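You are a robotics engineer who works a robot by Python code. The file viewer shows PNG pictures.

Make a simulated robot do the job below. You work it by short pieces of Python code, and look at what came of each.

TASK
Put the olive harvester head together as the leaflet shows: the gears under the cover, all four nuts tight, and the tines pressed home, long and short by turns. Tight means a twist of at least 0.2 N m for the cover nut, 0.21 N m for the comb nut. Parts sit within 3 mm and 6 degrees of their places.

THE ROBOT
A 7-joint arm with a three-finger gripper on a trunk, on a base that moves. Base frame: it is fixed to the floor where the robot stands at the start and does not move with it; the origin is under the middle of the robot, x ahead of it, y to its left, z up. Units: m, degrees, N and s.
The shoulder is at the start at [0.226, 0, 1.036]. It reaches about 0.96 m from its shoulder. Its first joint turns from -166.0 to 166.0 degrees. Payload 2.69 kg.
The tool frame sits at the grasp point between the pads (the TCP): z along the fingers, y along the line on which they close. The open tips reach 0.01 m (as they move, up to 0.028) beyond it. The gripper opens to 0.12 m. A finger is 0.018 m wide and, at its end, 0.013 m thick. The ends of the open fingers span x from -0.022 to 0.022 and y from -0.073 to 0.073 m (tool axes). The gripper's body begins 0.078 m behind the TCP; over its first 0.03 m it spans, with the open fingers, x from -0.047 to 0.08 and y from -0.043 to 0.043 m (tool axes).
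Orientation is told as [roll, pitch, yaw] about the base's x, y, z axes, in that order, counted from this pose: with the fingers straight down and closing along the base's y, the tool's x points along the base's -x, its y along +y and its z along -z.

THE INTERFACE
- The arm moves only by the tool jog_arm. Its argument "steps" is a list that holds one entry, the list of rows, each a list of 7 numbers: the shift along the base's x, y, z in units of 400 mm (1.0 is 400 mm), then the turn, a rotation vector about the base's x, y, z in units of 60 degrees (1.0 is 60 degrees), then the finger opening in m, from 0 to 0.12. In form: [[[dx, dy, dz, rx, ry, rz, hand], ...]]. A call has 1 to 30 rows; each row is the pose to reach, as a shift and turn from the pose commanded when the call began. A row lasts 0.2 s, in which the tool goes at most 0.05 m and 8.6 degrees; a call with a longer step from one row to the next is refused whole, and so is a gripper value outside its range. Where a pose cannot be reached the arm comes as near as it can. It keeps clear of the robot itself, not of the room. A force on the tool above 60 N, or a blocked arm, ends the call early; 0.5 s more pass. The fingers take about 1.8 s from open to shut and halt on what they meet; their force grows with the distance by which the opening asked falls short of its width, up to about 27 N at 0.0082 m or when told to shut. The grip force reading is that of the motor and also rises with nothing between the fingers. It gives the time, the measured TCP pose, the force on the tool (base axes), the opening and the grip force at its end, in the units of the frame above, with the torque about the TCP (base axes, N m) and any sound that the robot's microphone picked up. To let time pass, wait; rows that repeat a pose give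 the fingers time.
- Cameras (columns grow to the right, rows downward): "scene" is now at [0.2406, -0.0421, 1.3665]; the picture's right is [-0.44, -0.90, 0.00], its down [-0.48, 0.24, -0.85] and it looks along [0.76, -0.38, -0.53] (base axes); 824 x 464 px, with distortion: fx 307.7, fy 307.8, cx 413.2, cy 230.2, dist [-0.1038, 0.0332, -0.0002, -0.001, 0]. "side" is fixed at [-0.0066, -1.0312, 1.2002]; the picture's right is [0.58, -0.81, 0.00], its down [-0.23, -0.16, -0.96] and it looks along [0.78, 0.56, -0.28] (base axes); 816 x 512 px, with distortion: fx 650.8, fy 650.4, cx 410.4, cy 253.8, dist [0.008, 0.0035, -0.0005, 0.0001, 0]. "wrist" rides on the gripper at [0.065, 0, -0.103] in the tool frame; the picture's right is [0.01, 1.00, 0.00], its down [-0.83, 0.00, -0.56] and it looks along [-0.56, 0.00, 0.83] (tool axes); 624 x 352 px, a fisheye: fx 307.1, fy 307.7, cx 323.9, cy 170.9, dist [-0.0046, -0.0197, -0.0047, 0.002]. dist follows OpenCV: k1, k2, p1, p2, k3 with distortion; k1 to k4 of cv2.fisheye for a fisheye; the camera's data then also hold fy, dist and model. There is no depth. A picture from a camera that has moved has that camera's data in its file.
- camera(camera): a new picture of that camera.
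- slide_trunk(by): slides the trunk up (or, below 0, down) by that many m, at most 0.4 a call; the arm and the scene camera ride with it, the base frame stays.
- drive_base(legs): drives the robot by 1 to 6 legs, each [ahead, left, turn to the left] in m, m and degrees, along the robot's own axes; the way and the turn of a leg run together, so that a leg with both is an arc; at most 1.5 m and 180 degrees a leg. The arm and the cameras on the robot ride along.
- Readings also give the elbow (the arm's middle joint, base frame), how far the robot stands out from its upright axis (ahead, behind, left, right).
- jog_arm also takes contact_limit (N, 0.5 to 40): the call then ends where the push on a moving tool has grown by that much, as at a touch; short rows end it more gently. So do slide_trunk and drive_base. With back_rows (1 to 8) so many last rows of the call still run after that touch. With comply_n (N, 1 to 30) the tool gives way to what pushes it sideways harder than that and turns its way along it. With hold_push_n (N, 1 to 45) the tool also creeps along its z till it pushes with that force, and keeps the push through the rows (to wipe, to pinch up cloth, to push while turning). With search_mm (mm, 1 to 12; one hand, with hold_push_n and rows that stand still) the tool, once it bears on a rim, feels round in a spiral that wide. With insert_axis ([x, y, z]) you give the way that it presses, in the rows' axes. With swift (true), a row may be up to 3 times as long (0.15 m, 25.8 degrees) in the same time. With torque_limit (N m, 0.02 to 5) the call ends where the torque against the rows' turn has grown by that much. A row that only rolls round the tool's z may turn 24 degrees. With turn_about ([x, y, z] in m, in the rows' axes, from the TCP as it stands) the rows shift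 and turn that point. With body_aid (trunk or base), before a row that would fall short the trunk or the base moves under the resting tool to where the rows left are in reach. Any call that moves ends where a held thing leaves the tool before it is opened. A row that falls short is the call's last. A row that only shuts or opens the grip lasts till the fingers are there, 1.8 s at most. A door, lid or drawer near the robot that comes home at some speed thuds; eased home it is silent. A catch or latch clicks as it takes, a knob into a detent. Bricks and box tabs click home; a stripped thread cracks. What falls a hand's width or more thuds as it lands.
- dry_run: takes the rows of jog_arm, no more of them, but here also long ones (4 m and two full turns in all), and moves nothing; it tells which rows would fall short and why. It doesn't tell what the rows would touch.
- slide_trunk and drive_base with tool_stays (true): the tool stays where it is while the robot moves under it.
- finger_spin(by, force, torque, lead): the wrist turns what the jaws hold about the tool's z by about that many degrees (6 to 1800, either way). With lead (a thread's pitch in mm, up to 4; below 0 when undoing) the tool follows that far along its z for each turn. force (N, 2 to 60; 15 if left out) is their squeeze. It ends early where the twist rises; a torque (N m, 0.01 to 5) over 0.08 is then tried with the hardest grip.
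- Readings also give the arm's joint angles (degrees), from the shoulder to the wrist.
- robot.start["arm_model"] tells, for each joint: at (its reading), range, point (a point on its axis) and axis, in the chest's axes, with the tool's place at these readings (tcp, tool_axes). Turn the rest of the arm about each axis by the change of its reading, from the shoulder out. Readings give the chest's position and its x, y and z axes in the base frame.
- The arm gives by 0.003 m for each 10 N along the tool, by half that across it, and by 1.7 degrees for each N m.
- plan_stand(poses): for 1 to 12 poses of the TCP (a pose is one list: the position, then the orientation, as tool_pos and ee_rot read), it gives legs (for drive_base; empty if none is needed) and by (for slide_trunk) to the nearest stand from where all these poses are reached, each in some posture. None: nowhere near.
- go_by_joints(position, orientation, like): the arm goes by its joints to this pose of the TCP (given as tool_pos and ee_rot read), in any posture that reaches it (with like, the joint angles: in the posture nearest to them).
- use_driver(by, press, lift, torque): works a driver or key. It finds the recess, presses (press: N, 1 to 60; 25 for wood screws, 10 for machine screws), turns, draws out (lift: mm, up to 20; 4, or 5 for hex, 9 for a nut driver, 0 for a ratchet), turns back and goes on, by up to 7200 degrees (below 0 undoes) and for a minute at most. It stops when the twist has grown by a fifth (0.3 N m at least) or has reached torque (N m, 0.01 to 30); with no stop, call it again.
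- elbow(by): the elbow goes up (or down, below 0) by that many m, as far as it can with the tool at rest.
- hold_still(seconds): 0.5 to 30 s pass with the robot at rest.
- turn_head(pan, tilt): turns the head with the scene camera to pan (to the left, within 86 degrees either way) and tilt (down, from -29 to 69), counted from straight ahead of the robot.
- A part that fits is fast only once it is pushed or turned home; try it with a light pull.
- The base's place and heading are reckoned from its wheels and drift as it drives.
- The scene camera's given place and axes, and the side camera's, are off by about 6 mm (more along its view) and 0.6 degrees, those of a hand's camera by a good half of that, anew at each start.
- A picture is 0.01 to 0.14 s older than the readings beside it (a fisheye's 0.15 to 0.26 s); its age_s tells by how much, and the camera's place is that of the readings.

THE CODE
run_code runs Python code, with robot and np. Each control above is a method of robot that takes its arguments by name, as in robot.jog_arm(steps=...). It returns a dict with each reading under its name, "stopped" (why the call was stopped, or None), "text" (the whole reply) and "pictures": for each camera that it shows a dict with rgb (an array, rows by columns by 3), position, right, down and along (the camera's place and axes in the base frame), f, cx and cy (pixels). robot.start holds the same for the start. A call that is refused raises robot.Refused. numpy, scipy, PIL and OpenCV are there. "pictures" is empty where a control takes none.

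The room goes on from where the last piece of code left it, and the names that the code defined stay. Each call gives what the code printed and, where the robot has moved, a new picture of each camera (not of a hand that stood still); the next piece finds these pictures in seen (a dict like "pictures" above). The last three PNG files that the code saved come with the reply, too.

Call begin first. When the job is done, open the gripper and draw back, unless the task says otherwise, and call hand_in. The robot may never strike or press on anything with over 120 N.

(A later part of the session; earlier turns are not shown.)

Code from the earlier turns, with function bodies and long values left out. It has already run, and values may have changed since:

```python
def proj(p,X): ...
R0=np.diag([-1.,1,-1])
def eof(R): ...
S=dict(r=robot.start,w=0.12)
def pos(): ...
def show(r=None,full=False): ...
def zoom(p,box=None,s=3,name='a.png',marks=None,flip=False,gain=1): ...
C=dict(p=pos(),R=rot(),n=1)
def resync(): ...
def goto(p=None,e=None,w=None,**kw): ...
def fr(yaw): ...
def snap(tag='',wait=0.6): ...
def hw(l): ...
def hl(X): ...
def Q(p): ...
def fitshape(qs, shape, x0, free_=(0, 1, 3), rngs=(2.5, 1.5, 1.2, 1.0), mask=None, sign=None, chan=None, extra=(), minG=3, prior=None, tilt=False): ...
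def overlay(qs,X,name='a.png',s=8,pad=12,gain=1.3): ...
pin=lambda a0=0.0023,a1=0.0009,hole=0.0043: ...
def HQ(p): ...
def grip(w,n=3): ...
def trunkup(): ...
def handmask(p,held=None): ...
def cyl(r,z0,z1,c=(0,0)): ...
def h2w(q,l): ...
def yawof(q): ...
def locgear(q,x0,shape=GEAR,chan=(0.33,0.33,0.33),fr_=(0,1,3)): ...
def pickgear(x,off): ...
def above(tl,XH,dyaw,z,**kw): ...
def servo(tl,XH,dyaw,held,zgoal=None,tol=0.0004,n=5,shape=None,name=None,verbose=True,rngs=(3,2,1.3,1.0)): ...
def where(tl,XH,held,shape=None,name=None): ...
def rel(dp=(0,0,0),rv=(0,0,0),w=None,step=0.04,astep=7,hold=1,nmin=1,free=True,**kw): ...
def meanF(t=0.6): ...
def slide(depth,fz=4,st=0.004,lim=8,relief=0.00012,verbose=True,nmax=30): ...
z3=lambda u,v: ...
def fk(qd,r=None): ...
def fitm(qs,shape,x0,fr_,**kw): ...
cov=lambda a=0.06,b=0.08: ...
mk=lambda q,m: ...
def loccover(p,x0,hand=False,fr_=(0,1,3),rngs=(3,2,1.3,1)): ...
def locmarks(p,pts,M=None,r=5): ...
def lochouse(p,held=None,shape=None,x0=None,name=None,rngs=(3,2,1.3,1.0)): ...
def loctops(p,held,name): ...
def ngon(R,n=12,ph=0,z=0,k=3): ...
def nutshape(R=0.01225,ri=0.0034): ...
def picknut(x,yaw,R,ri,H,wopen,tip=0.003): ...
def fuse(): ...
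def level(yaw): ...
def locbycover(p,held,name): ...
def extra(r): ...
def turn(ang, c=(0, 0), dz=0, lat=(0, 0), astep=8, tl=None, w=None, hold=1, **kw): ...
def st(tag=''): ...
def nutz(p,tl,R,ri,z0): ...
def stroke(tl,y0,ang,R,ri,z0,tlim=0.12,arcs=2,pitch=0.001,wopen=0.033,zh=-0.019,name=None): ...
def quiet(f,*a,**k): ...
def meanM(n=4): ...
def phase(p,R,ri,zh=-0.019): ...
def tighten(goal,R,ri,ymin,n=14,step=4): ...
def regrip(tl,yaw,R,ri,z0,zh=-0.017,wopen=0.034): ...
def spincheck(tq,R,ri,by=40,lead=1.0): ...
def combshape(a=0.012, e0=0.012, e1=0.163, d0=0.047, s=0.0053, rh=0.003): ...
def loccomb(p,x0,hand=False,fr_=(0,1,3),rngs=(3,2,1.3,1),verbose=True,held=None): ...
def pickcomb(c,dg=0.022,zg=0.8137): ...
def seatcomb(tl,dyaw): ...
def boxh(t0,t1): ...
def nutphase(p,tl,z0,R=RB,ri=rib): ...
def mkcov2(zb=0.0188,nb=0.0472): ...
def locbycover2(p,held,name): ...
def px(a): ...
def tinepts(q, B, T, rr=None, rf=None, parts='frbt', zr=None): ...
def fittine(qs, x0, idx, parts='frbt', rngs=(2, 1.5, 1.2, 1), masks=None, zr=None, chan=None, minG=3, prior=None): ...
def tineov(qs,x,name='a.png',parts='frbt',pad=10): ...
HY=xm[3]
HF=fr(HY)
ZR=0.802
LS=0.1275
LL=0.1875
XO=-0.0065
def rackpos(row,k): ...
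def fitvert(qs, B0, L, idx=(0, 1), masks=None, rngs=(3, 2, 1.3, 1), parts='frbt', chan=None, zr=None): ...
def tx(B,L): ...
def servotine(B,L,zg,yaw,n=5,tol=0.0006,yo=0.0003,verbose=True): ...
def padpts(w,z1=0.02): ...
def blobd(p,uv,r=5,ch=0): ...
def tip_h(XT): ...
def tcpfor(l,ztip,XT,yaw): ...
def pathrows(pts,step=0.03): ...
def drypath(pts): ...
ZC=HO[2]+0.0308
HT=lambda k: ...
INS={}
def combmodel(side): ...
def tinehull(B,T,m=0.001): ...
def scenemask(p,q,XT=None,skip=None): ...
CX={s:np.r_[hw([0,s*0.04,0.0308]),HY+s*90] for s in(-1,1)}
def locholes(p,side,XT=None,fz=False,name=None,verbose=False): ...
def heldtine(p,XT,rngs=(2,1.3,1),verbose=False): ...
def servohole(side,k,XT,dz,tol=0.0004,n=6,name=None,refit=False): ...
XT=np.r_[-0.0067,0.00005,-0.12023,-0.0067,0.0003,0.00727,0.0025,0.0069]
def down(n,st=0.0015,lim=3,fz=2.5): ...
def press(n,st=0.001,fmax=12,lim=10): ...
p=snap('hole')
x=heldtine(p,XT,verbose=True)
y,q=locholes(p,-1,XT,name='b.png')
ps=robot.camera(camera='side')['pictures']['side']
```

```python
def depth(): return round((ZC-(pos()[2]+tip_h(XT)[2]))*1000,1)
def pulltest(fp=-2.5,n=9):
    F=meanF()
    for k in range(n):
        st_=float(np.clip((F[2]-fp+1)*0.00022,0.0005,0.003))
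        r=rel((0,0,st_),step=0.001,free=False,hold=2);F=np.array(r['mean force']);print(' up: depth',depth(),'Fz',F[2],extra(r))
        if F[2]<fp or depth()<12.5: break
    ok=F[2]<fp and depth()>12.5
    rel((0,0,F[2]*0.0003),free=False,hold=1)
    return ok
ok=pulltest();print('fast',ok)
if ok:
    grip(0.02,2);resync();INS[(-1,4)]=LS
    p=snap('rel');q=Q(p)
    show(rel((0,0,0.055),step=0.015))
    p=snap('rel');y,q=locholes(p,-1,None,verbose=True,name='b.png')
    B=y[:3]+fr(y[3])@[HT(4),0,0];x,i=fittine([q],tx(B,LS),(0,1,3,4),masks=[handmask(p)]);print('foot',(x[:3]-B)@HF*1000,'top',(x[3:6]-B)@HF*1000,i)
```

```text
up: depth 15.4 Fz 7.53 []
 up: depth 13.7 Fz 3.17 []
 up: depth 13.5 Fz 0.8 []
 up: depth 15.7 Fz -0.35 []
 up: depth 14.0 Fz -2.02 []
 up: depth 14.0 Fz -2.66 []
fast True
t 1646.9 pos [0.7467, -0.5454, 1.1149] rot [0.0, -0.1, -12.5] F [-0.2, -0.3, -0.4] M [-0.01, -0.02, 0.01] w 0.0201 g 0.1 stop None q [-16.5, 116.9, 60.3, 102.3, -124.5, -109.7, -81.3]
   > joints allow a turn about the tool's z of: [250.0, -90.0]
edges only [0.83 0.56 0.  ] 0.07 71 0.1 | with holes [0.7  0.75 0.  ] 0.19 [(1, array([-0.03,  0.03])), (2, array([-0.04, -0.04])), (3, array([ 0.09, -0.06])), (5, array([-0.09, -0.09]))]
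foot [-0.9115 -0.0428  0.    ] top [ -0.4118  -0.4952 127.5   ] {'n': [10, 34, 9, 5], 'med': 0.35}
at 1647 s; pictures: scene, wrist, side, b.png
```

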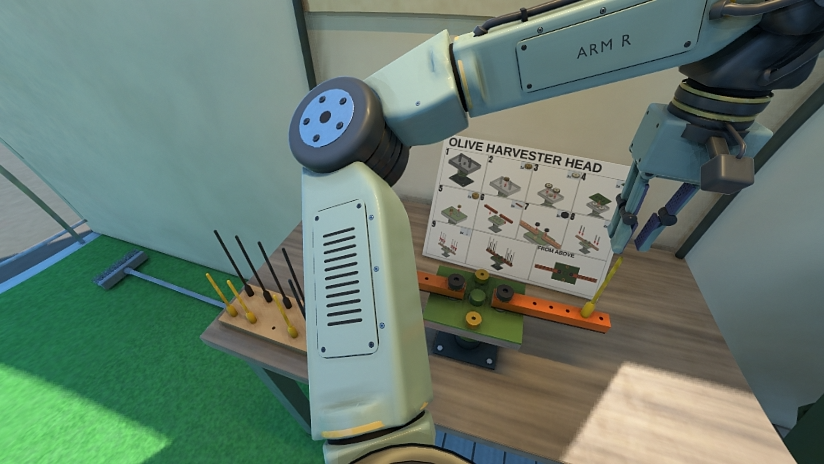

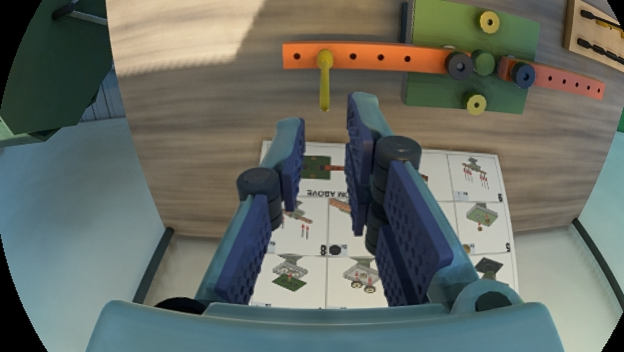

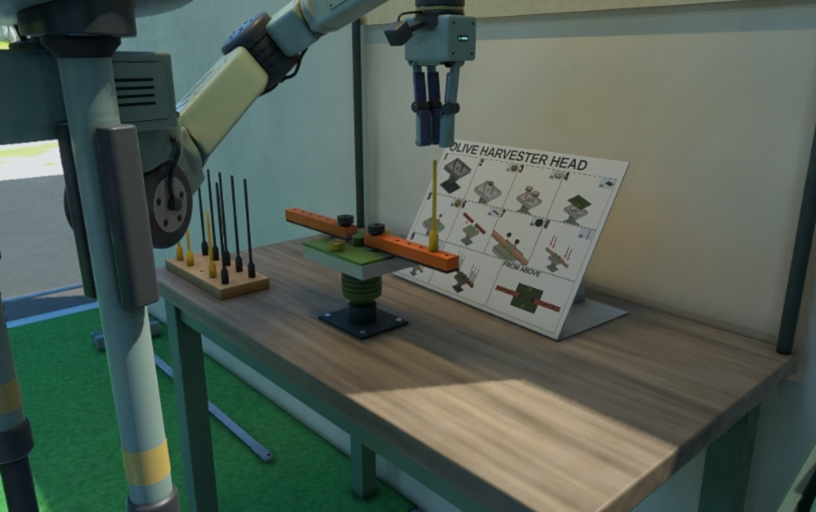

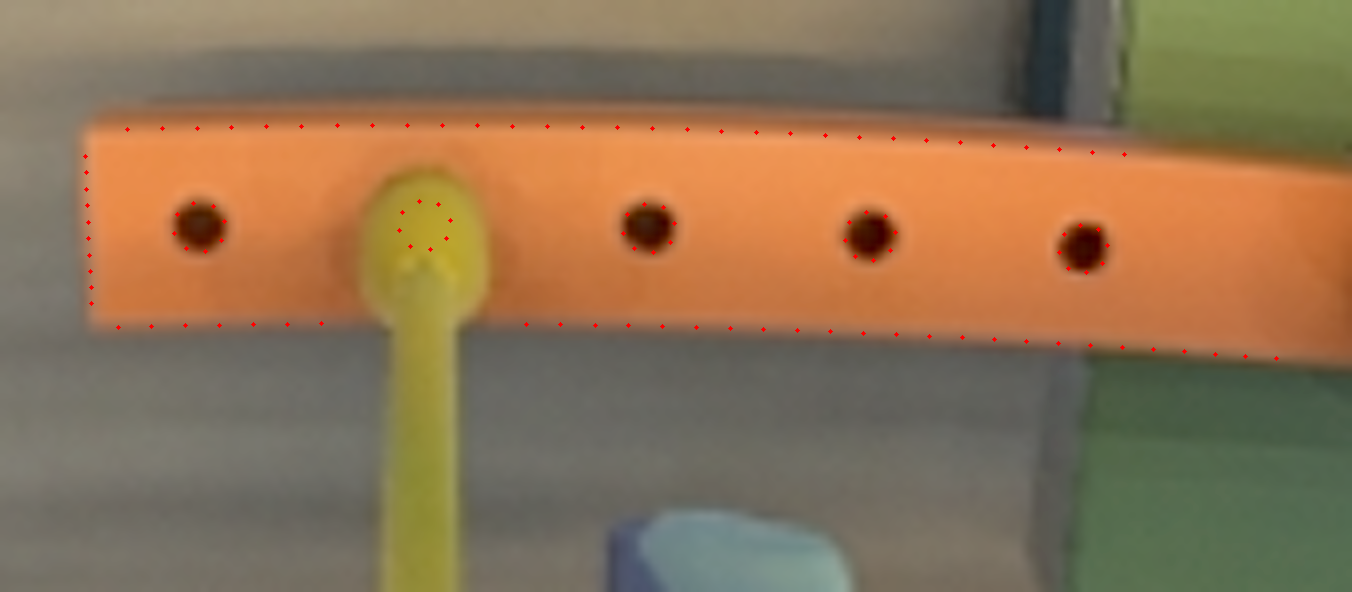

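```python
class Halt(Exception): pass
def gol(l,z,step=0.03,**kw):
    b=hw([l[0],l[1],0]);r=goto([b[0],b[1],z],HY,step=step,**kw);ex=extra(r)
    if r['stopped'] or ex or np.linalg.norm(pos()-[b[0],b[1],z])>0.006: show(r);raise Halt('move fell short '+str(l))
    return r
def gopath(pts,step=0.025):
    if not drypath(pts): raise Halt('dry')
    for P in pts:
        r=goto(P,HY,step=step);ex=extra(r)
        if r['stopped'] or ex or np.linalg.norm(pos()-P)>0.006: show(r);raise Halt('path')
    print('at',hl(pos()).round(4),'elbow',hl(r['elbow'])[:2].round(3),r['elbow'][2])
def L3(n,t,z): b=hw([n,t,0]);b[2]=z;return b
def picktine(row,k,L,zg):
    global XT
    B=rackpos(row,k)+HF@[-0.0008,0.0004,0];g=B-fr(HY)@[XO,0.0003,0];l=hl(g)
    S['w']=0.02
    gopath([L3(l[0],l[1],1.05)])
    r=goto([g[0],g[1],ZR+L+0.045],HY,step=0.015,contact_limit=4)
    if r['stopped']: raise Halt('approach')
    p,q,B1=servotine(B,L,ZR+L+0.045,HY,n=2,tol=0.0012)
    r=rel((0,0,zg-pos()[2]),step=0.01,contact_limit=3)
    if r['stopped']: show(r);raise Halt('descent')
    grip(0.015)
    p,q,B1=servotine(B,L,zg,HY)
    z0=q['P'][2];l0=(B1-q['P'])@q['R']@R0
    if abs(l0[0]-XO)>0.0012 or abs(l0[1])>0.0015: raise Halt('not lined up')
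    r=grip(0.0,3);F=meanF();print('grip w',S['r']['width'],'F',F)
    rf=0.0069 if L==LS else 0.0065
    x0=np.r_[l0[0],0,ZR-z0,l0[0],0.0003,ZR-z0+L,0.0025,rf]
    p=snap('tine');xa=heldtine(p,x0,rngs=(3,2,1.3,1),verbose=True)
    if not 0.0045<S['r']['width']<0.007: raise Halt('grip')
    r=rel((0,0,0.035),step=0.004,contact_limit=6)
    if r['stopped']: show(r);raise Halt('lift')
    p=snap('tine');xb=heldtine(p,xa,rngs=(3,2,1.3,1),verbose=True)
    XT=xb.copy()
    if np.linalg.norm(xa[:2]-xb[:2])<0.0008: XT=(xa+xb)/2
    return p
def carry(side,k,row,kk):
    t=side*(0.04+HT(k));t0=0.2743+0.05*kk
    pts=[tcpfor((-0.145,t0),0.85,XT,HY),tcpfor((-0.145,0.225),0.93,XT,HY),tcpfor((-0.07,max(t,0.17)),0.965,XT,HY),tcpfor((-0.07,t),0.965,XT,HY)]
    gopath(pts);gopath([tcpfor((0,t),0.965,XT,HY)],step=0.015)
def insert(side,k,L):
    global XT
    p=snap('hole');x=heldtine(p,XT,verbose=True)
    if np.linalg.norm(x[:2]-XT[:2])>0.0012: raise Halt('tine moved in hand')
    XT[1]=(XT[1]+x[1])/2
    servohole(side,k,XT,0.008,tol=0.0008,n=3)
    p,e=servohole(side,k,XT,0.003,name='a.png',tol=0.0005)
    if np.hypot(*e[:2])>0.0009: raise Halt('not over hole')
    snapd=False;log=[]
    for it in range(30):
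        d=depth();st_=0.0015 if d<9 else 0.001
        r=rel((0,0,-st_),step=0.001,contact_limit=(4 if d<3 else 14),free=False,hold=2);ex=extra(r)
        F=np.array(r['mean force']) if ('mean force' in r and not r['stopped']) else meanF();ex+=extra(S['r']) if r['stopped'] else []
        d=depth();log.append((d,*(F@HF).round(1).tolist(),*[e_[:25] for e_ in ex]))
        if any('snap' in e_ for e_ in ex): snapd=True
        if d<2.5 and F[2]>3.5: print(log);raise Halt('on the rim')
        if np.hypot(*F[:2])>4: print(log);raise Halt('side force')
        if snapd and F[2]>11 and d>13 and not any('snap' in e_ for e_ in ex): break
        if F[2]>19: break
    print(log)
    if not snapd: raise Halt('no snap')
    ok=pulltest()
    if not ok: raise Halt('not fast')
    grip(0.02,2);resync();INS[(side,k)]=L
def inspect_tine(side,k,L,name='b.png'):
    p=snap('rel');y,q=locholes(p,side,None,name=name)
    B=y[:3]+fr(y[3])@[HT(k),0,0];x,i=fittine([q],tx(B,L),(0,1,3,4),masks=[handmask(p)]);print('comb yaw',round(y[3]-CX[side][3],2),'foot',((x[:3]-B)@HF*1000).round(1),'top',((x[3:6]-B)@HF*1000).round(1),i)
def goback(z=1.11):
    l=hl(pos());gopath([L3(-0.07,l[1],pos()[2]),L3(-0.07,max(l[1],0.2),z)],step=0.03)
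goback()
p=picktine(0,1,LS,0.927)
h=HQ(p);zoom(h,(280,40,380,200),6,'a.png',marks=proj(h,tinepts(h,XT[:3],XT[3:6],rf=XT[7])[0]),gain=1.5)
```

```text
every row is in reach
at [-0.0686  0.2027  0.202 ] elbow [-0.369  0.33 ] 1.1873
every row is in reach
at [-0.1032  0.3257  0.1398] elbow [-0.442  0.327] 1.1624
err [-0.77  0.11 -0.44] tine [ 0.1 -0.   0. ] {'n': [10, 34, 9, 5], 'med': 0.29} [ -0.09   0.01 -12.56]
err [-0.56  0.75  1.03] tine [-1.2  0.1  0. ] {'n': [10, 34, 9, 5], 'med': 0.34} [ -0.08  -0.01 -12.53]
err [-0.57  0.74  1.03] tine [-1.2  0.1  0. ] {'n': [10, 34, 9, 5], 'med': 0.35} [ -0.08  -0.02 -12.58]
err [-0.08 -0.63 -0.52] tine [-0.6 -0.1  0. ] {'n': [10, 33, 9, 5], 'med': 0.21} [ -0.06   0.03 -12.53]
err [-0.1  -0.47  0.58] tine [-0.1 -0.6  0. ] {'n': [10, 34, 9, 5], 'med': 0.24} [ -0.03  -0.06 -12.54]
grip w 0.0054 F [0.13 0.05 0.44]
held [  -6.17   -0.05 -124.42   -6.73    0.3     3.08] {'n': [10, 34, 9, 5], 'med': 0.2}
held [  -6.17    0.06 -124.42   -6.75    0.24    3.08] {'n': [10, 34, 9, 5], 'med': 0.25}
at 1671 s; pictures: scene, wrist, side, a.png
```

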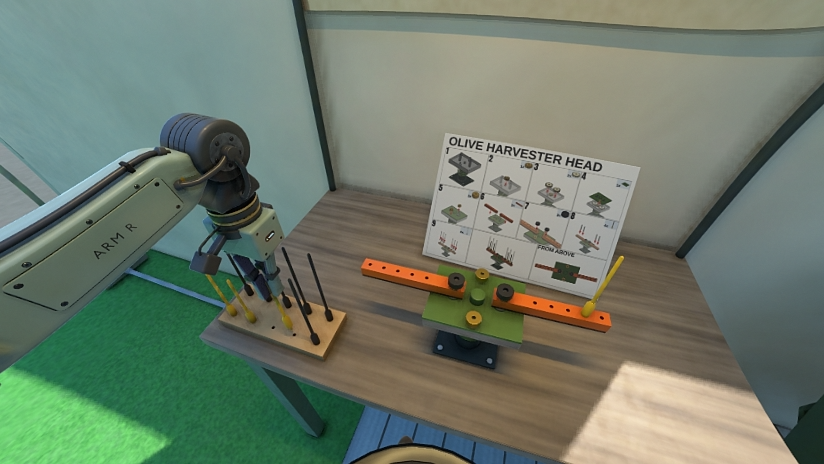

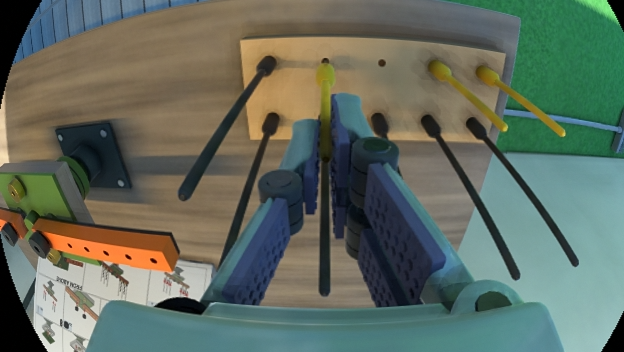

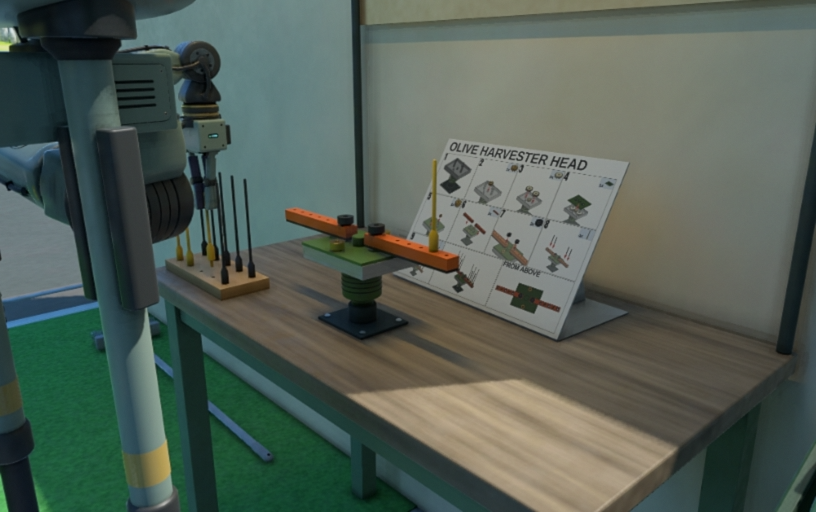

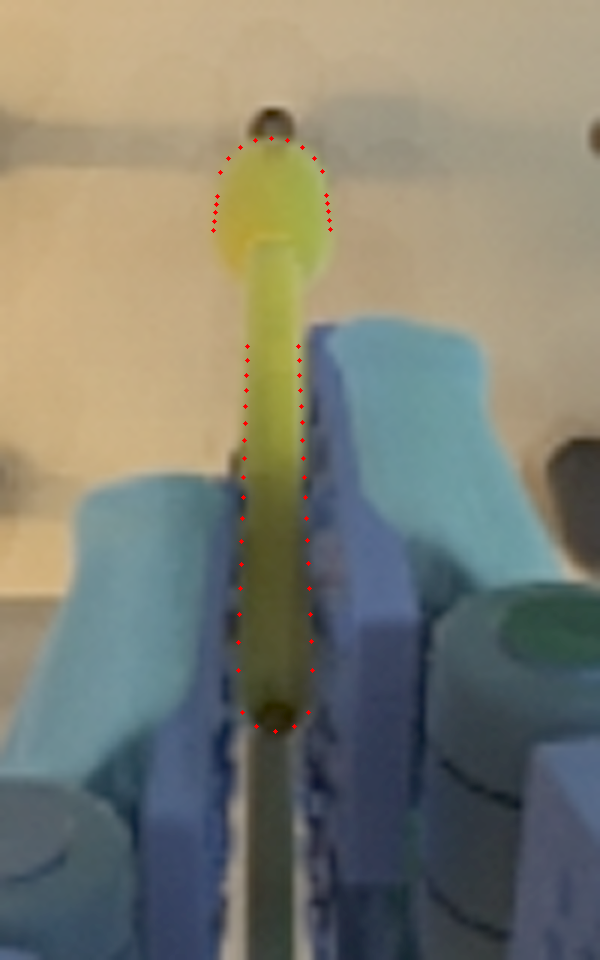

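```python
def carry(side,k,row,kk):
    t=side*(0.04+HT(k));t0=0.2743+0.05*kk
    pts=[tcpfor((-0.15,t0),0.89,XT,HY),tcpfor((-0.15,0.225),0.93,XT,HY),tcpfor((-0.07,max(t,0.17)),0.965,XT,HY),tcpfor((-0.07,t),0.965,XT,HY)]
    gopath(pts);gopath([tcpfor((0,t),0.965,XT,HY)],step=0.015)
carry(-1,2,0,1)
insert(-1,2,LS)
rel((0,0,0.05),step=0.015)
inspect_tine(-1,2,LS)
```

```text
every row is in reach
at [-0.0621 -0.1178  0.1987] elbow [-0.132  0.219] 1.2252
every row is in reach
at [ 0.0053 -0.116   0.1964] elbow [-0.105  0.207] 1.2137
held [  -6.3     0.33 -124.42   -6.48    0.26    3.08] {'n': [10, 34, 9, 5], 'med': 0.28}
err [  0.89   0.24 -18.13] comb [0.2 0.6] 0.04 foot in hand [-0.1  0.2] rp [-0.12 -0.04]
err [ 0.17 -0.61 -0.08] comb [ 0.3 -0.1] 0.02 foot in hand [-0.03  0.06] rp [-0.06 -0.04]
err [ 0.15 -0.61 -5.09] comb [ 0.2 -0.1] 0.03 foot in hand [0.03 0.09] rp [-0.06 -0.05]
err [0.71 0.68 0.18] comb [0.2 0.7] 0.02 foot in hand [-0.06  0.05] rp [-0.08 -0.03]
err [-1.11 -0.11 -1.85] comb [0.5 0.5] 0.11 foot in hand [0.03 0.16] rp [-0.07 -0.07]
err [-0.13  0.3   0.95] comb [ 0.4 -0.5] 0.06 foot in hand [0.15 0.18] rp [-0.08 -0.01]
[(np.float64(0.3), -0.0, -0.5, 0.3), (np.float64(1.4), 0.1, 0.4, -0.4), (np.float64(2.5), 0.5, -0.2, -0.0), (np.float64(3.4), 0.1, 1.0, 1.3), (np.float64(3.7), 0.4, 0.5, 3.1), (np.float64(6.8), -0.3, 0.1, 2.7), (np.float64(8.3), -0.3, -0.0, 3.2), (np.float64(7.9), -0.6, -0.4, 4.7), (np.float64(10.2), -0.4, -0.1, 6.8), (np.float64(9.9), -0.1, -0.4, 7.7), (np.float64(10.3), 1.1, 0.1, 9.3), (np.float64(11.9), 0.2, -0.0, 11.2), (np.float64(12.3), -0.1, 0.0, 10.0), (np.float64(14.0), 1.0, -0.2, 8.6, 'heard: snap'), (np.float64(14.7), -0.6, -0.2, 8.6), (np.float64(16.2), -0.7, -0.1, 9.9), (np.float64(13.8), 0.4, 0.2, 13.1)]
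 up: depth 13.7 Fz 8.0 []
 up: depth 13.5 Fz 0.34 []
 up: depth 13.4 Fz -2.6 []
comb yaw 0.16 foot [-0.9  0.1  0. ] top [  0.    1.  127.5] {'n': [10, 34, 9, 5], 'med': 0.27}
at 1709 s; pictures: scene, wrist, side, a.png, b.png
```

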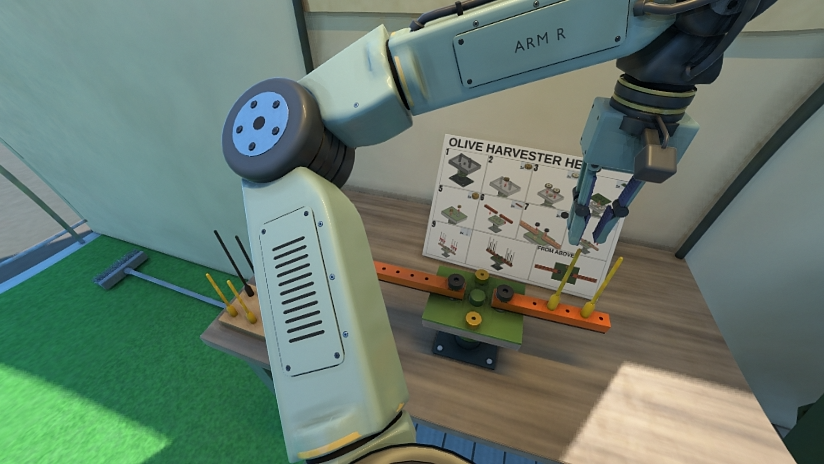

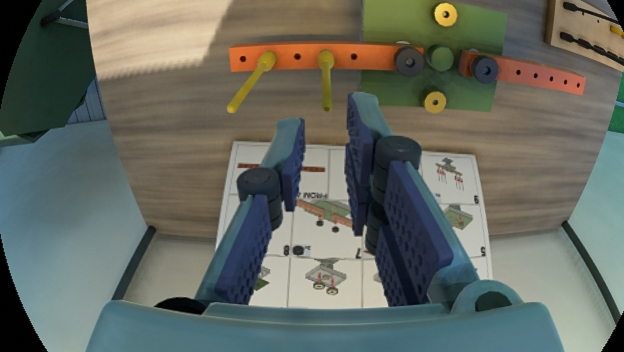

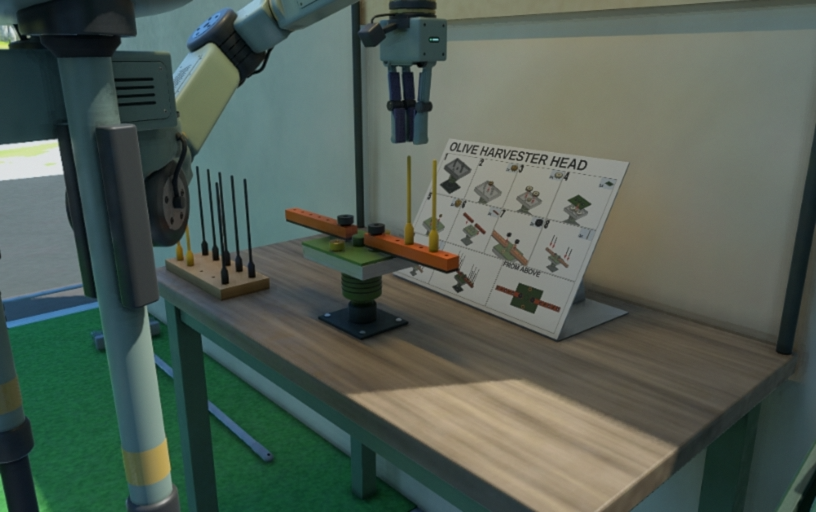

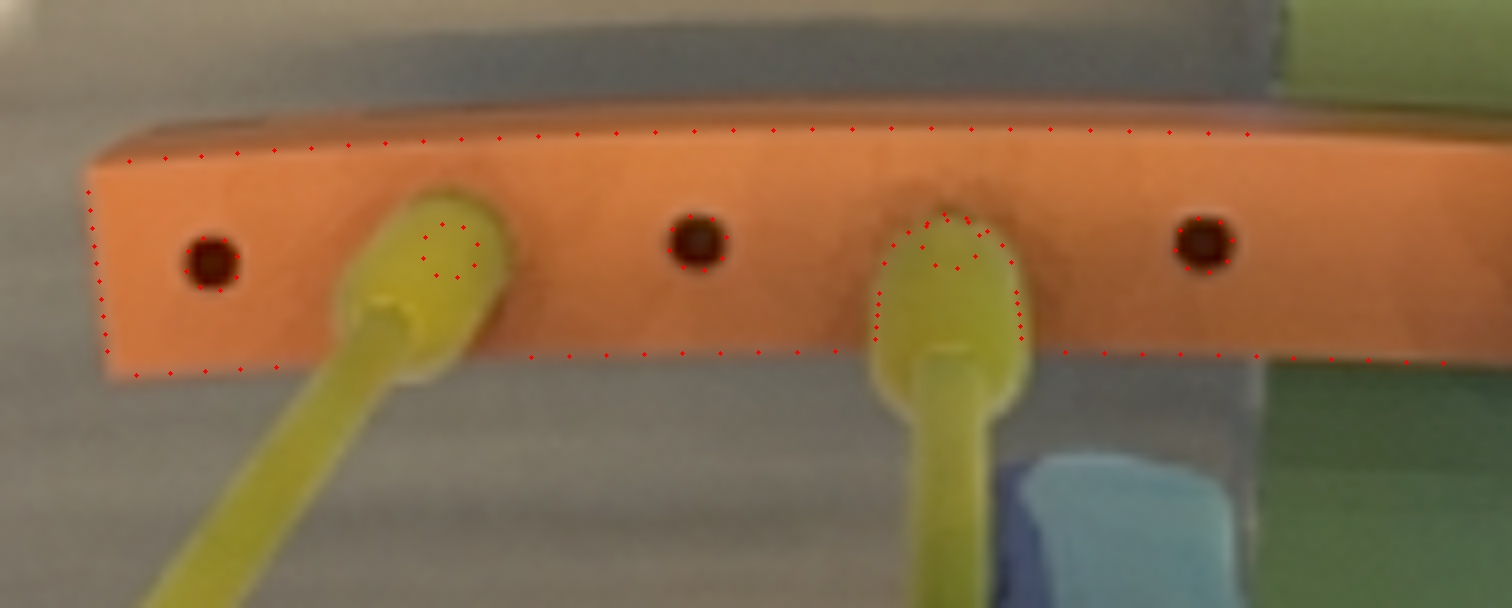

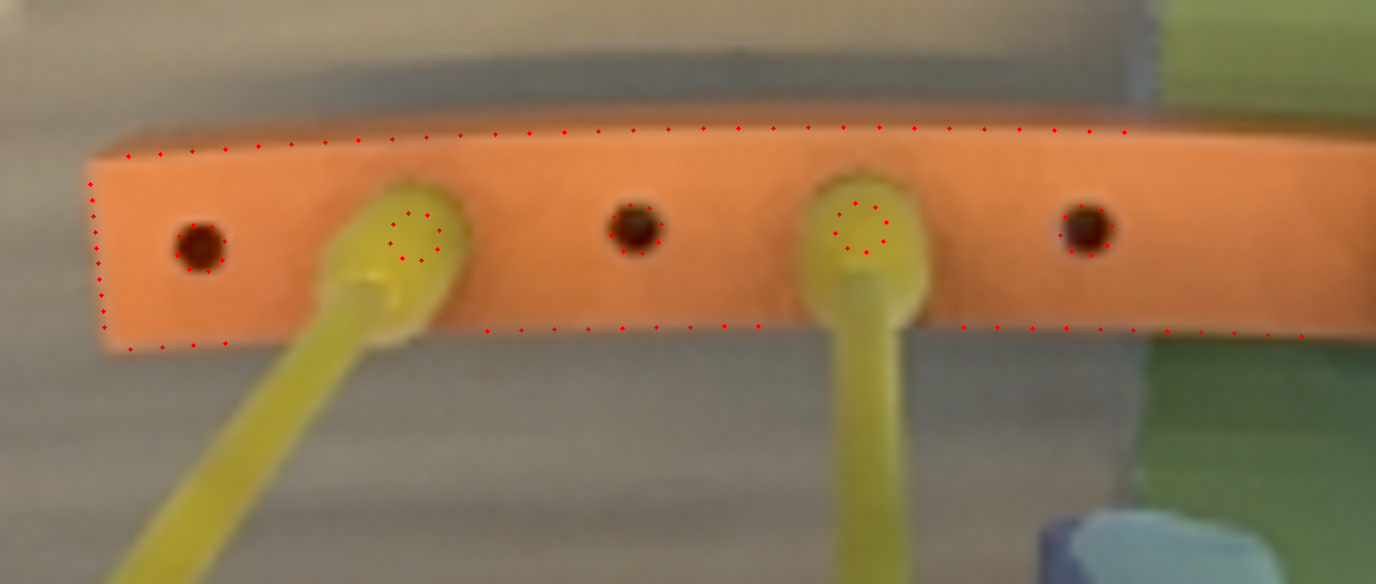

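```python
goback()
p=picktine(0,3,LS,0.926)
carry(1,2,0,3)
p=snap('hole');y,q=locholes(p,1,XT,verbose=True,name='c.png');y2,_=locholes(p,1,XT,fz=True,verbose=True)
```

```text
every row is in reach
at [-0.0736  0.1975  0.2015] elbow [-0.372  0.332] 1.1922
every row is in reach
at [-0.1028  0.4257  0.1411] elbow [-0.43   0.331] 1.1626
err [-0.55  1.44  1.82] tine [0.3 0.1 0. ] {'n': [10, 34, 9, 5], 'med': 0.26} [ -0.18  -0.03 -12.51]
err [-0.51  0.63  0.99] tine [-0.6  0.7  0. ] {'n': [10, 34, 9, 5], 'med': 0.36} [  0.42   0.18 -12.49]
err [-0.19  0.34 -2.  ] tine [-0.6 -0.1  0. ] {'n': [10, 34, 9, 5], 'med': 0.27} [  0.38   0.19 -12.53]
grip w 0.0056 F [-0.06  0.32  0.08]
held [  -5.89    0.02 -126.     -6.83    0.27    1.5 ] {'n': [10, 34, 9, 5], 'med': 0.19}
held [  -5.86    0.12 -126.     -6.8     0.24    1.5 ] {'n': [10, 34, 9, 5], 'med': 0.29}
every row is in reach
at [-0.0653  0.118   0.1974] elbow [-0.327  0.326] 1.2027
every row is in reach
at [0.0076 0.1152 0.1959] elbow [-0.269  0.31 ] 1.2115
edges only [-1.39  0.37  0.  ] 0.2 71 0.11 | with holes [-1.26  0.23  0.  ] 0.21 [(1, array([ 0.04, -0.08])), (3, array([ 0.06, -0.07])), (4, array([-0.06, -0.07])), (5, array([-0.  , -0.02]))]
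edges only [-1.39  0.37  0.  ] 0.2 71 0.11 | with holes [-1.33  0.19  0.31] 0.21 [(1, array([-0.04, -0.08])), (3, array([ 0.05, -0.07])), (4, array([-0.04, -0.07])), (5, array([ 0.05, -0.02]))]
at 1739 s; pictures: scene, wrist, side, c.png
```

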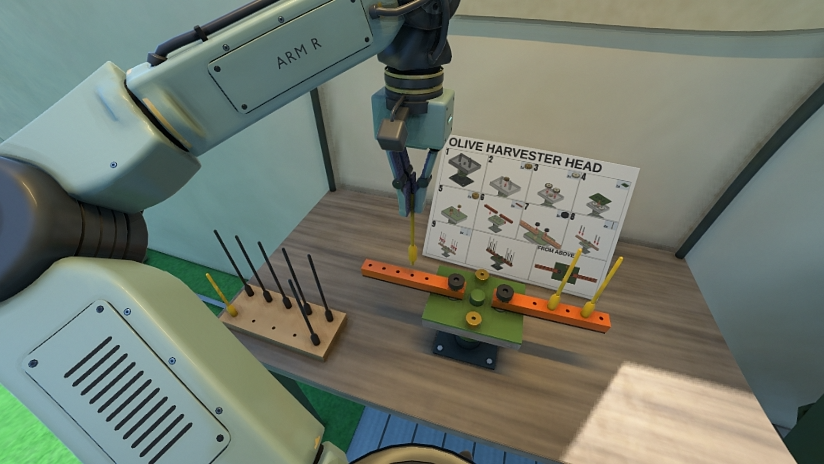

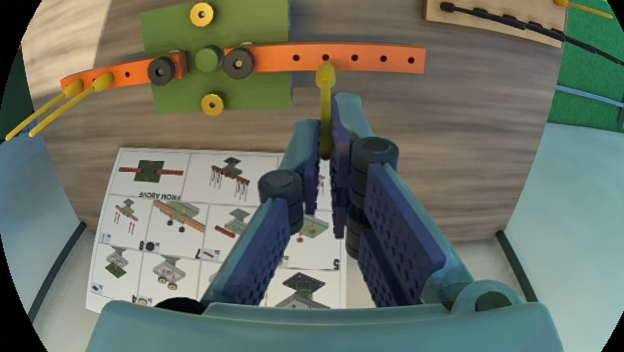

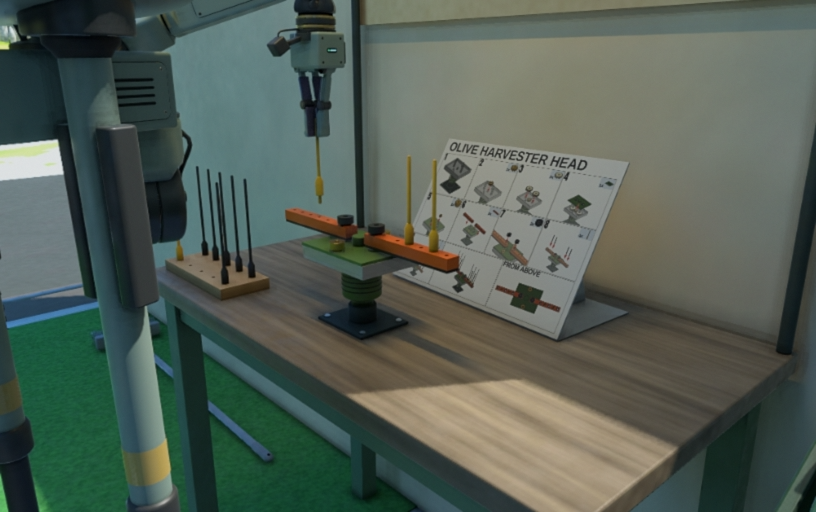

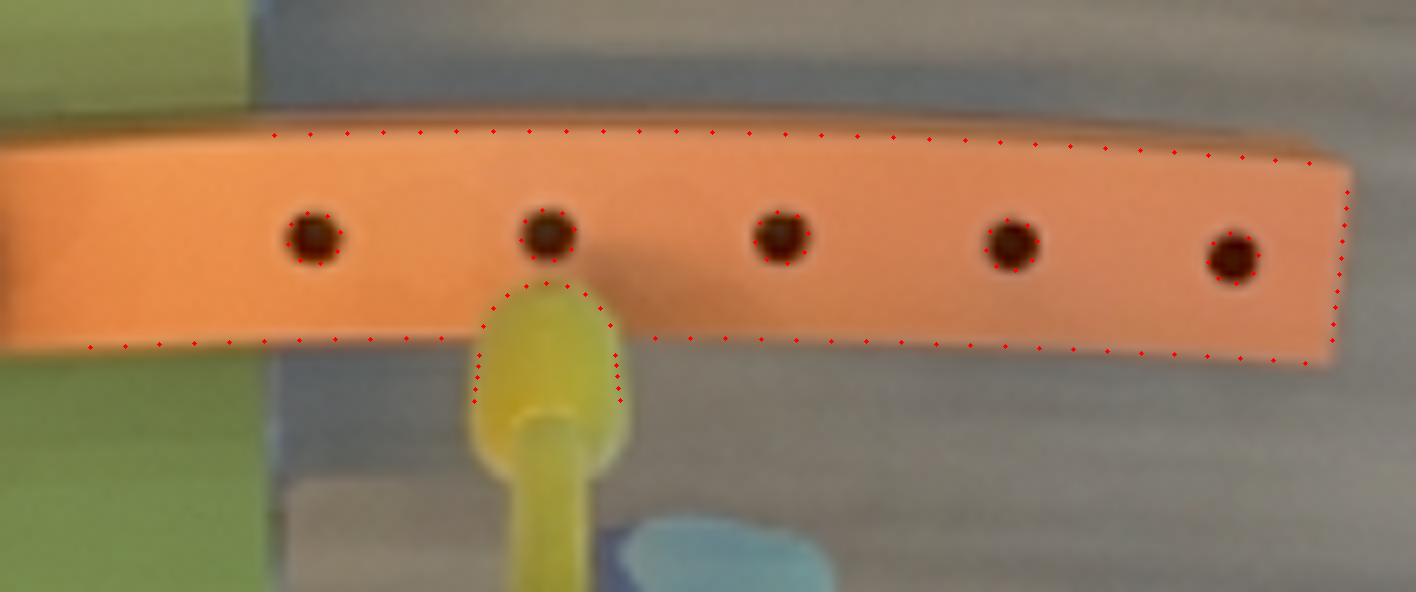

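```python
insert(1,2,LS)
rel((0,0,0.05),step=0.015)
inspect_tine(1,2,LS)
goback()
p=picktine(0,4,LS,0.927)
carry(1,4,0,4)
```

```text
held [  -5.84    0.2  -126.     -6.66    0.35    1.5 ] {'n': [10, 34, 9, 5], 'med': 0.26}
err [ -2.91   0.16 -15.48] comb [-1.3  0.2] 0.22 foot in hand [0.08 0.06] rp [0.19 0.04]
err [ 1.16  0.77 -1.53] comb [-0.5  0.6] 0.29 foot in hand [0.04 0.09] rp [ 0.13 -0.02]
err [ 0.18  0.37 -0.7 ] comb [-0.4 -0.1] 0.29 foot in hand [0.03 0.09] rp [0.13 0.02]
err [ 0.25  0.39 -5.7 ] comb [-0.2 -0. ] 0.31 foot in hand [-0.02  0.11] rp [0.13 0.02]
err [-0.2  -0.65  0.94] comb [-1.8  0.7] 0.36 foot in hand [-0.03  0.09] rp [0.14 0.06]
err [-0.19 -0.66  0.94] comb [-1.7  0.7] 0.37 foot in hand [-0.03  0.06] rp [0.14 0.06]
err [-0.19 -0.65  0.94] comb [-1.7  0.7] 0.37 foot in hand [-0.06  0.07] rp [0.14 0.06]
err [-0.34  0.46  0.21] comb [-0.6  0.8] 0.32 foot in hand [0.04 0.09] rp [0.15 0.07]
err [ 0.48  0.33 -0.79] comb [-0.3  0.5] 0.26 foot in hand [-0.06  0.08] rp [0.15 0.07]
[(np.float64(-2.8), -0.4, -0.2, 0.0), (np.float64(-1.3), 0.0, -0.1, -0.1), (np.float64(1.8), 0.9, 0.2, 0.5), (np.float64(2.6), 0.6, -0.4, 1.4), (np.float64(4.6), 1.1, -0.0, 2.3), (np.float64(6.1), -0.3, -0.0, 3.4), (np.float64(8.0), -0.2, 0.1, 1.9), (np.float64(8.9), -0.9, 0.5, 2.8), (np.float64(9.6), -0.2, 0.5, 4.8), (np.float64(10.8), 0.5, -0.0, 6.8), (np.float64(11.1), -0.3, 0.1, 7.3), (np.float64(11.2), 0.1, -0.5, 7.0), (np.float64(9.3), 0.8, 0.2, 8.9), (np.float64(12.8), 0.6, -0.2, 9.4), (np.float64(13.6), -0.3, 0.7, 8.7, 'heard: snap'), (np.float64(14.5), -0.3, 0.4, 8.1), (np.float64(14.8), -0.0, 0.5, 8.8), (np.float64(14.9), 0.1, 0.5, 11.8)]
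 up: depth 15.0 Fz 4.79 []
 up: depth 14.9 Fz 0.34 []
 up: depth 14.8 Fz -2.3 []
 up: depth 14.7 Fz -3.66 []
comb yaw 0.41 foot [-0.8 -0.3  0. ] top [ -1.3  -0.1 127.5] {'n': [10, 34, 9, 5], 'med': 0.46}
every row is in reach
at [-0.0703  0.1988  0.2018] elbow [-0.363  0.333] 1.183
every row is in reach
at [-0.1017  0.4736  0.1417] elbow [-0.413  0.341] 1.1534
err [-1.15  0.5   0.77] tine [ 0.1 -0.6  0. ] {'n': [10, 34, 9, 5], 'med': 0.23} [  0.03   0.01 -12.48]
err [-0.16 -0.11  1.26] tine [0.  0.3 0. ] {'n': [10, 34, 9, 5], 'med': 0.21} [  0.06   0.01 -12.56]
err [-0.63  0.03 -2.38] tine [-1.3 -0.5  0. ] {'n': [10, 32, 9, 5], 'med': 0.27} [  0.04  -0.03 -12.5 ]
err [ 0.31  0.24 -0.43] tine [-1.  -0.3  0. ] {'n': [10, 34, 9, 5], 'med': 0.32} [  0.03  -0.03 -12.47]
grip w 0.0054 F [0.21 0.03 0.48]
held [  -5.76    0.51 -125.43   -6.16    0.19    2.07] {'n': [10, 34, 9, 5], 'med': 0.26}
held [  -5.8     0.32 -125.43   -6.16    0.17    2.07] {'n': [10, 34, 9, 5], 'med': 0.29}
every row is in reach
at [-0.064   0.1664  0.1967] elbow [-0.361  0.323] 1.2038
every row is in reach
at [0.005  0.1665 0.1961] elbow [-0.299  0.316] 1.2116
at 1802 s; pictures: scene, wrist, side, a.png, b.png
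```

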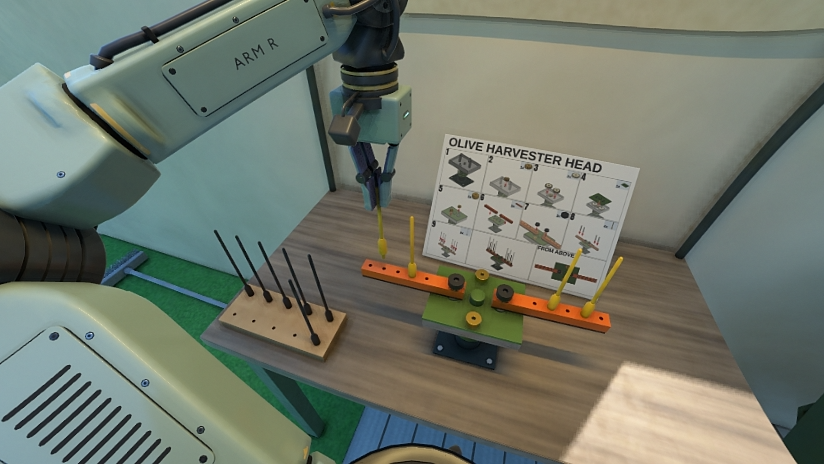

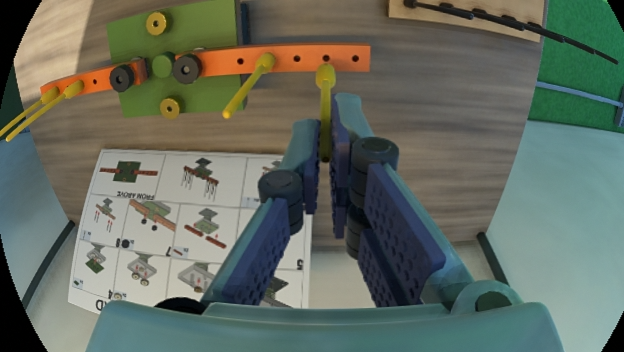

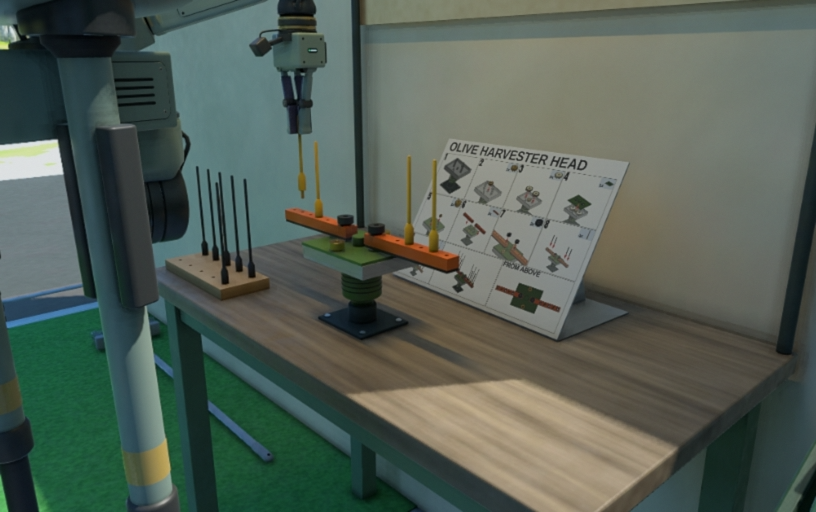

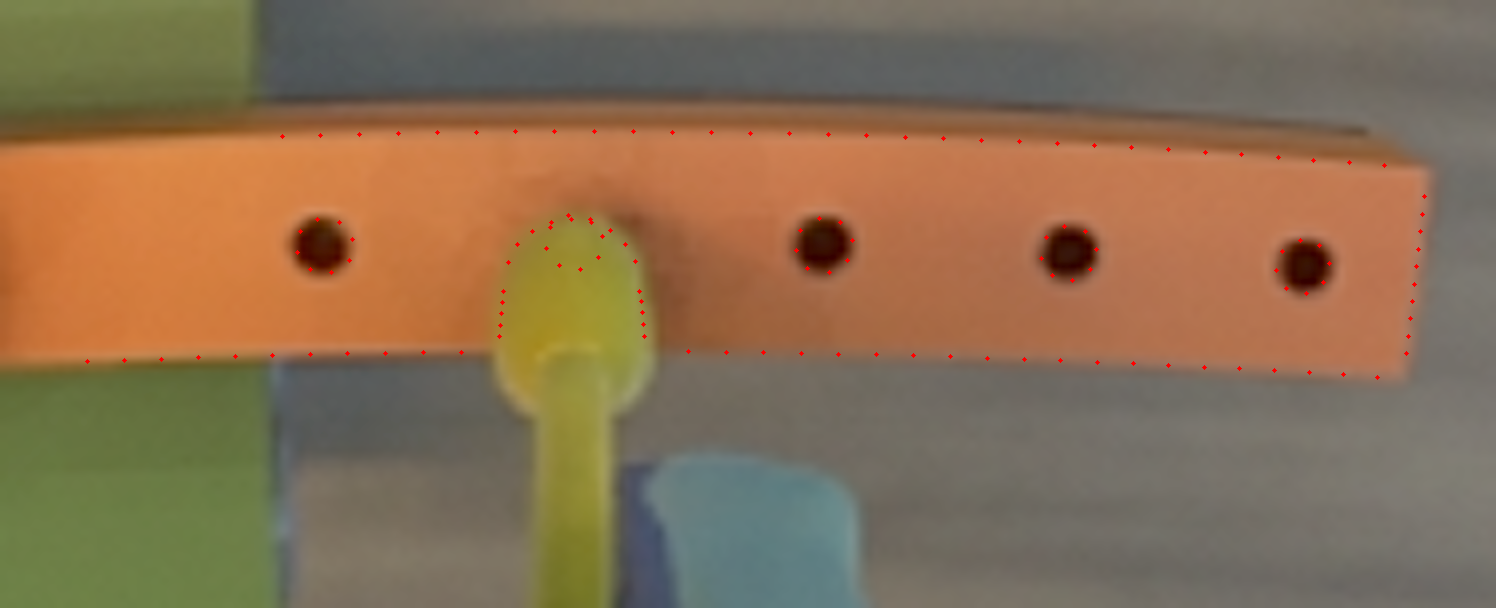

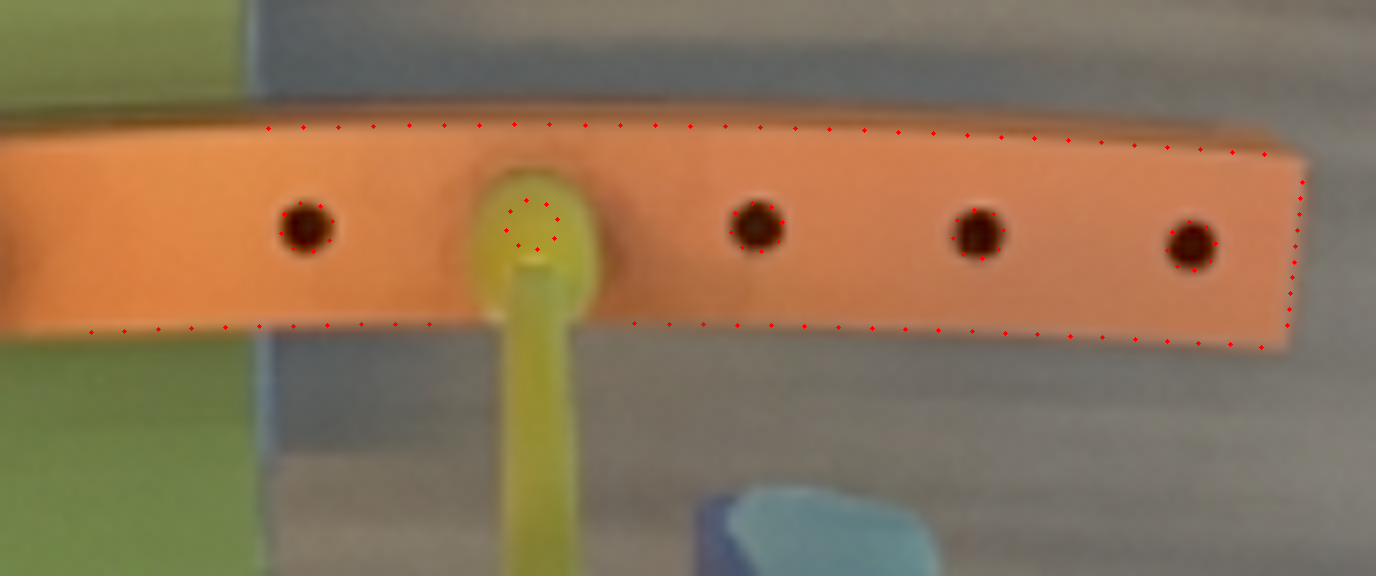

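```python
insert(1,4,LS)
rel((0,0,0.05),step=0.015)
inspect_tine(1,4,LS)
goback()
p=picktine(0,0,LL,0.975)
h=HQ(p);zoom(h,(280,30,380,200),6,'c.png',marks=proj(h,tinepts(h,XT[:3],XT[3:6],rf=XT[7])[0]),gain=1.5)
```

```text
held [  -5.71    0.34 -125.43   -5.77    0.26    2.07] {'n': [10, 34, 8, 5], 'med': 0.3}
err [ -1.63   0.32 -16.76] comb [-0.8  0.1] 0.4 foot in hand [ 0.07 -0.03] rp [ 0.11 -0.03]
err [-0.89 -0.56 -1.79] comb [-0.8 -0.2] 0.39 foot in hand [ 0.02 -0.04] rp [ 0.1  -0.06]
err [-0.03 -0.24  0.67] comb [-1.5 -0.6] 0.24 foot in hand [ 0.07 -0.02] rp [ 0.11 -0.05]
err [-0.03 -0.25 -4.33] comb [-1.5 -0.6] 0.24 foot in hand [ 0.07 -0.05] rp [ 0.11 -0.05]
err [-0.11 -0.21 -0.2 ] comb [-0.8 -0. ] 0.28 foot in hand [ 0.05 -0.1 ] rp [ 0.14 -0.02]
[(np.float64(-1.1), -0.4, 0.3, -0.1), (np.float64(-0.7), -0.3, 0.1, -0.1), (np.float64(1.5), -0.3, 0.0, 1.1), (np.float64(3.5), -0.2, 0.3, 0.1), (np.float64(3.6), 0.5, -0.1, 0.8), (np.float64(4.5), -0.3, 0.1, 2.6), (np.float64(6.7), 0.2, 0.4, 3.4), (np.float64(8.2), 0.5, 0.5, 2.4), (np.float64(8.9), -0.1, 0.2, 3.0), (np.float64(10.9), -0.4, -0.1, 5.8), (np.float64(11.3), -0.1, 0.6, 6.5), (np.float64(10.5), -0.8, 0.3, 8.1), (np.float64(12.6), 0.5, 0.7, 9.3), (np.float64(13.1), 0.5, 0.1, 10.0), (np.float64(14.2), 0.0, 0.3, 9.0), (np.float64(14.5), 0.4, 0.4, 7.5, 'heard: snap'), (np.float64(15.4), 0.3, 0.1, 8.0), (np.float64(15.9), 0.4, 0.4, 8.7), (np.float64(16.9), 0.7, -0.5, 10.7), (np.float64(16.9), 0.6, -0.2, 12.2)]
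 up: depth 16.6 Fz 7.42 []
 up: depth 16.0 Fz 2.91 []
 up: depth 15.9 Fz 0.48 []
 up: depth 14.4 Fz -2.23 []
 up: depth 14.4 Fz -2.67 []
comb yaw 0.37 foot [-0.8 -0.1  0. ] top [ -0.3  -0.4 127.5] {'n': [10, 34, 9, 5], 'med': 0.4}
every row is in reach
at [-0.0704  0.1994  0.2016] elbow [-0.365  0.332] 1.1855
every row is in reach
at [-0.1034  0.2725  0.1418] elbow [-0.437  0.33 ] 1.1602
err [ 0.48  2.19 -0.31] tine [-0.3 -0.1  0. ] {'n': [10, 64, 9, 5], 'med': 0.28} [ -0.1   -0.24 -12.49]
err [ 0.1   0.06 -1.74] tine [-0.7  0.5  0. ] {'n': [10, 64, 9, 5], 'med': 0.21} [ -0.09  -0.18 -12.53]
err [-1.8   0.27  3.01] tine [0.1 0.4 0. ] {'n': [10, 64, 9, 5], 'med': 0.31} [  0.3    0.01 -12.55]
err [0.44 1.   0.4 ] tine [-0.2  0.6  0. ] {'n': [10, 62, 9, 4], 'med': 0.25} [  0.36   0.   -12.57]
err [ 0.   -0.33 -0.73] tine [0.8 0.3 0. ] {'n': [10, 64, 9, 5], 'med': 0.34} [  0.3   -0.02 -12.57]
grip w 0.0056 F [0.15 0.08 0.33]
held [  -6.82   -0.76 -173.73   -6.37    0.46   13.77] {'n': [10, 64, 9, 5], 'med': 0.26}
held [  -6.62   -0.77 -173.73   -6.3     0.55   13.77] {'n': [10, 64, 9, 5], 'med': 0.28}
at 1853 s; pictures: scene, wrist, side, a.png, b.png, c.png
```

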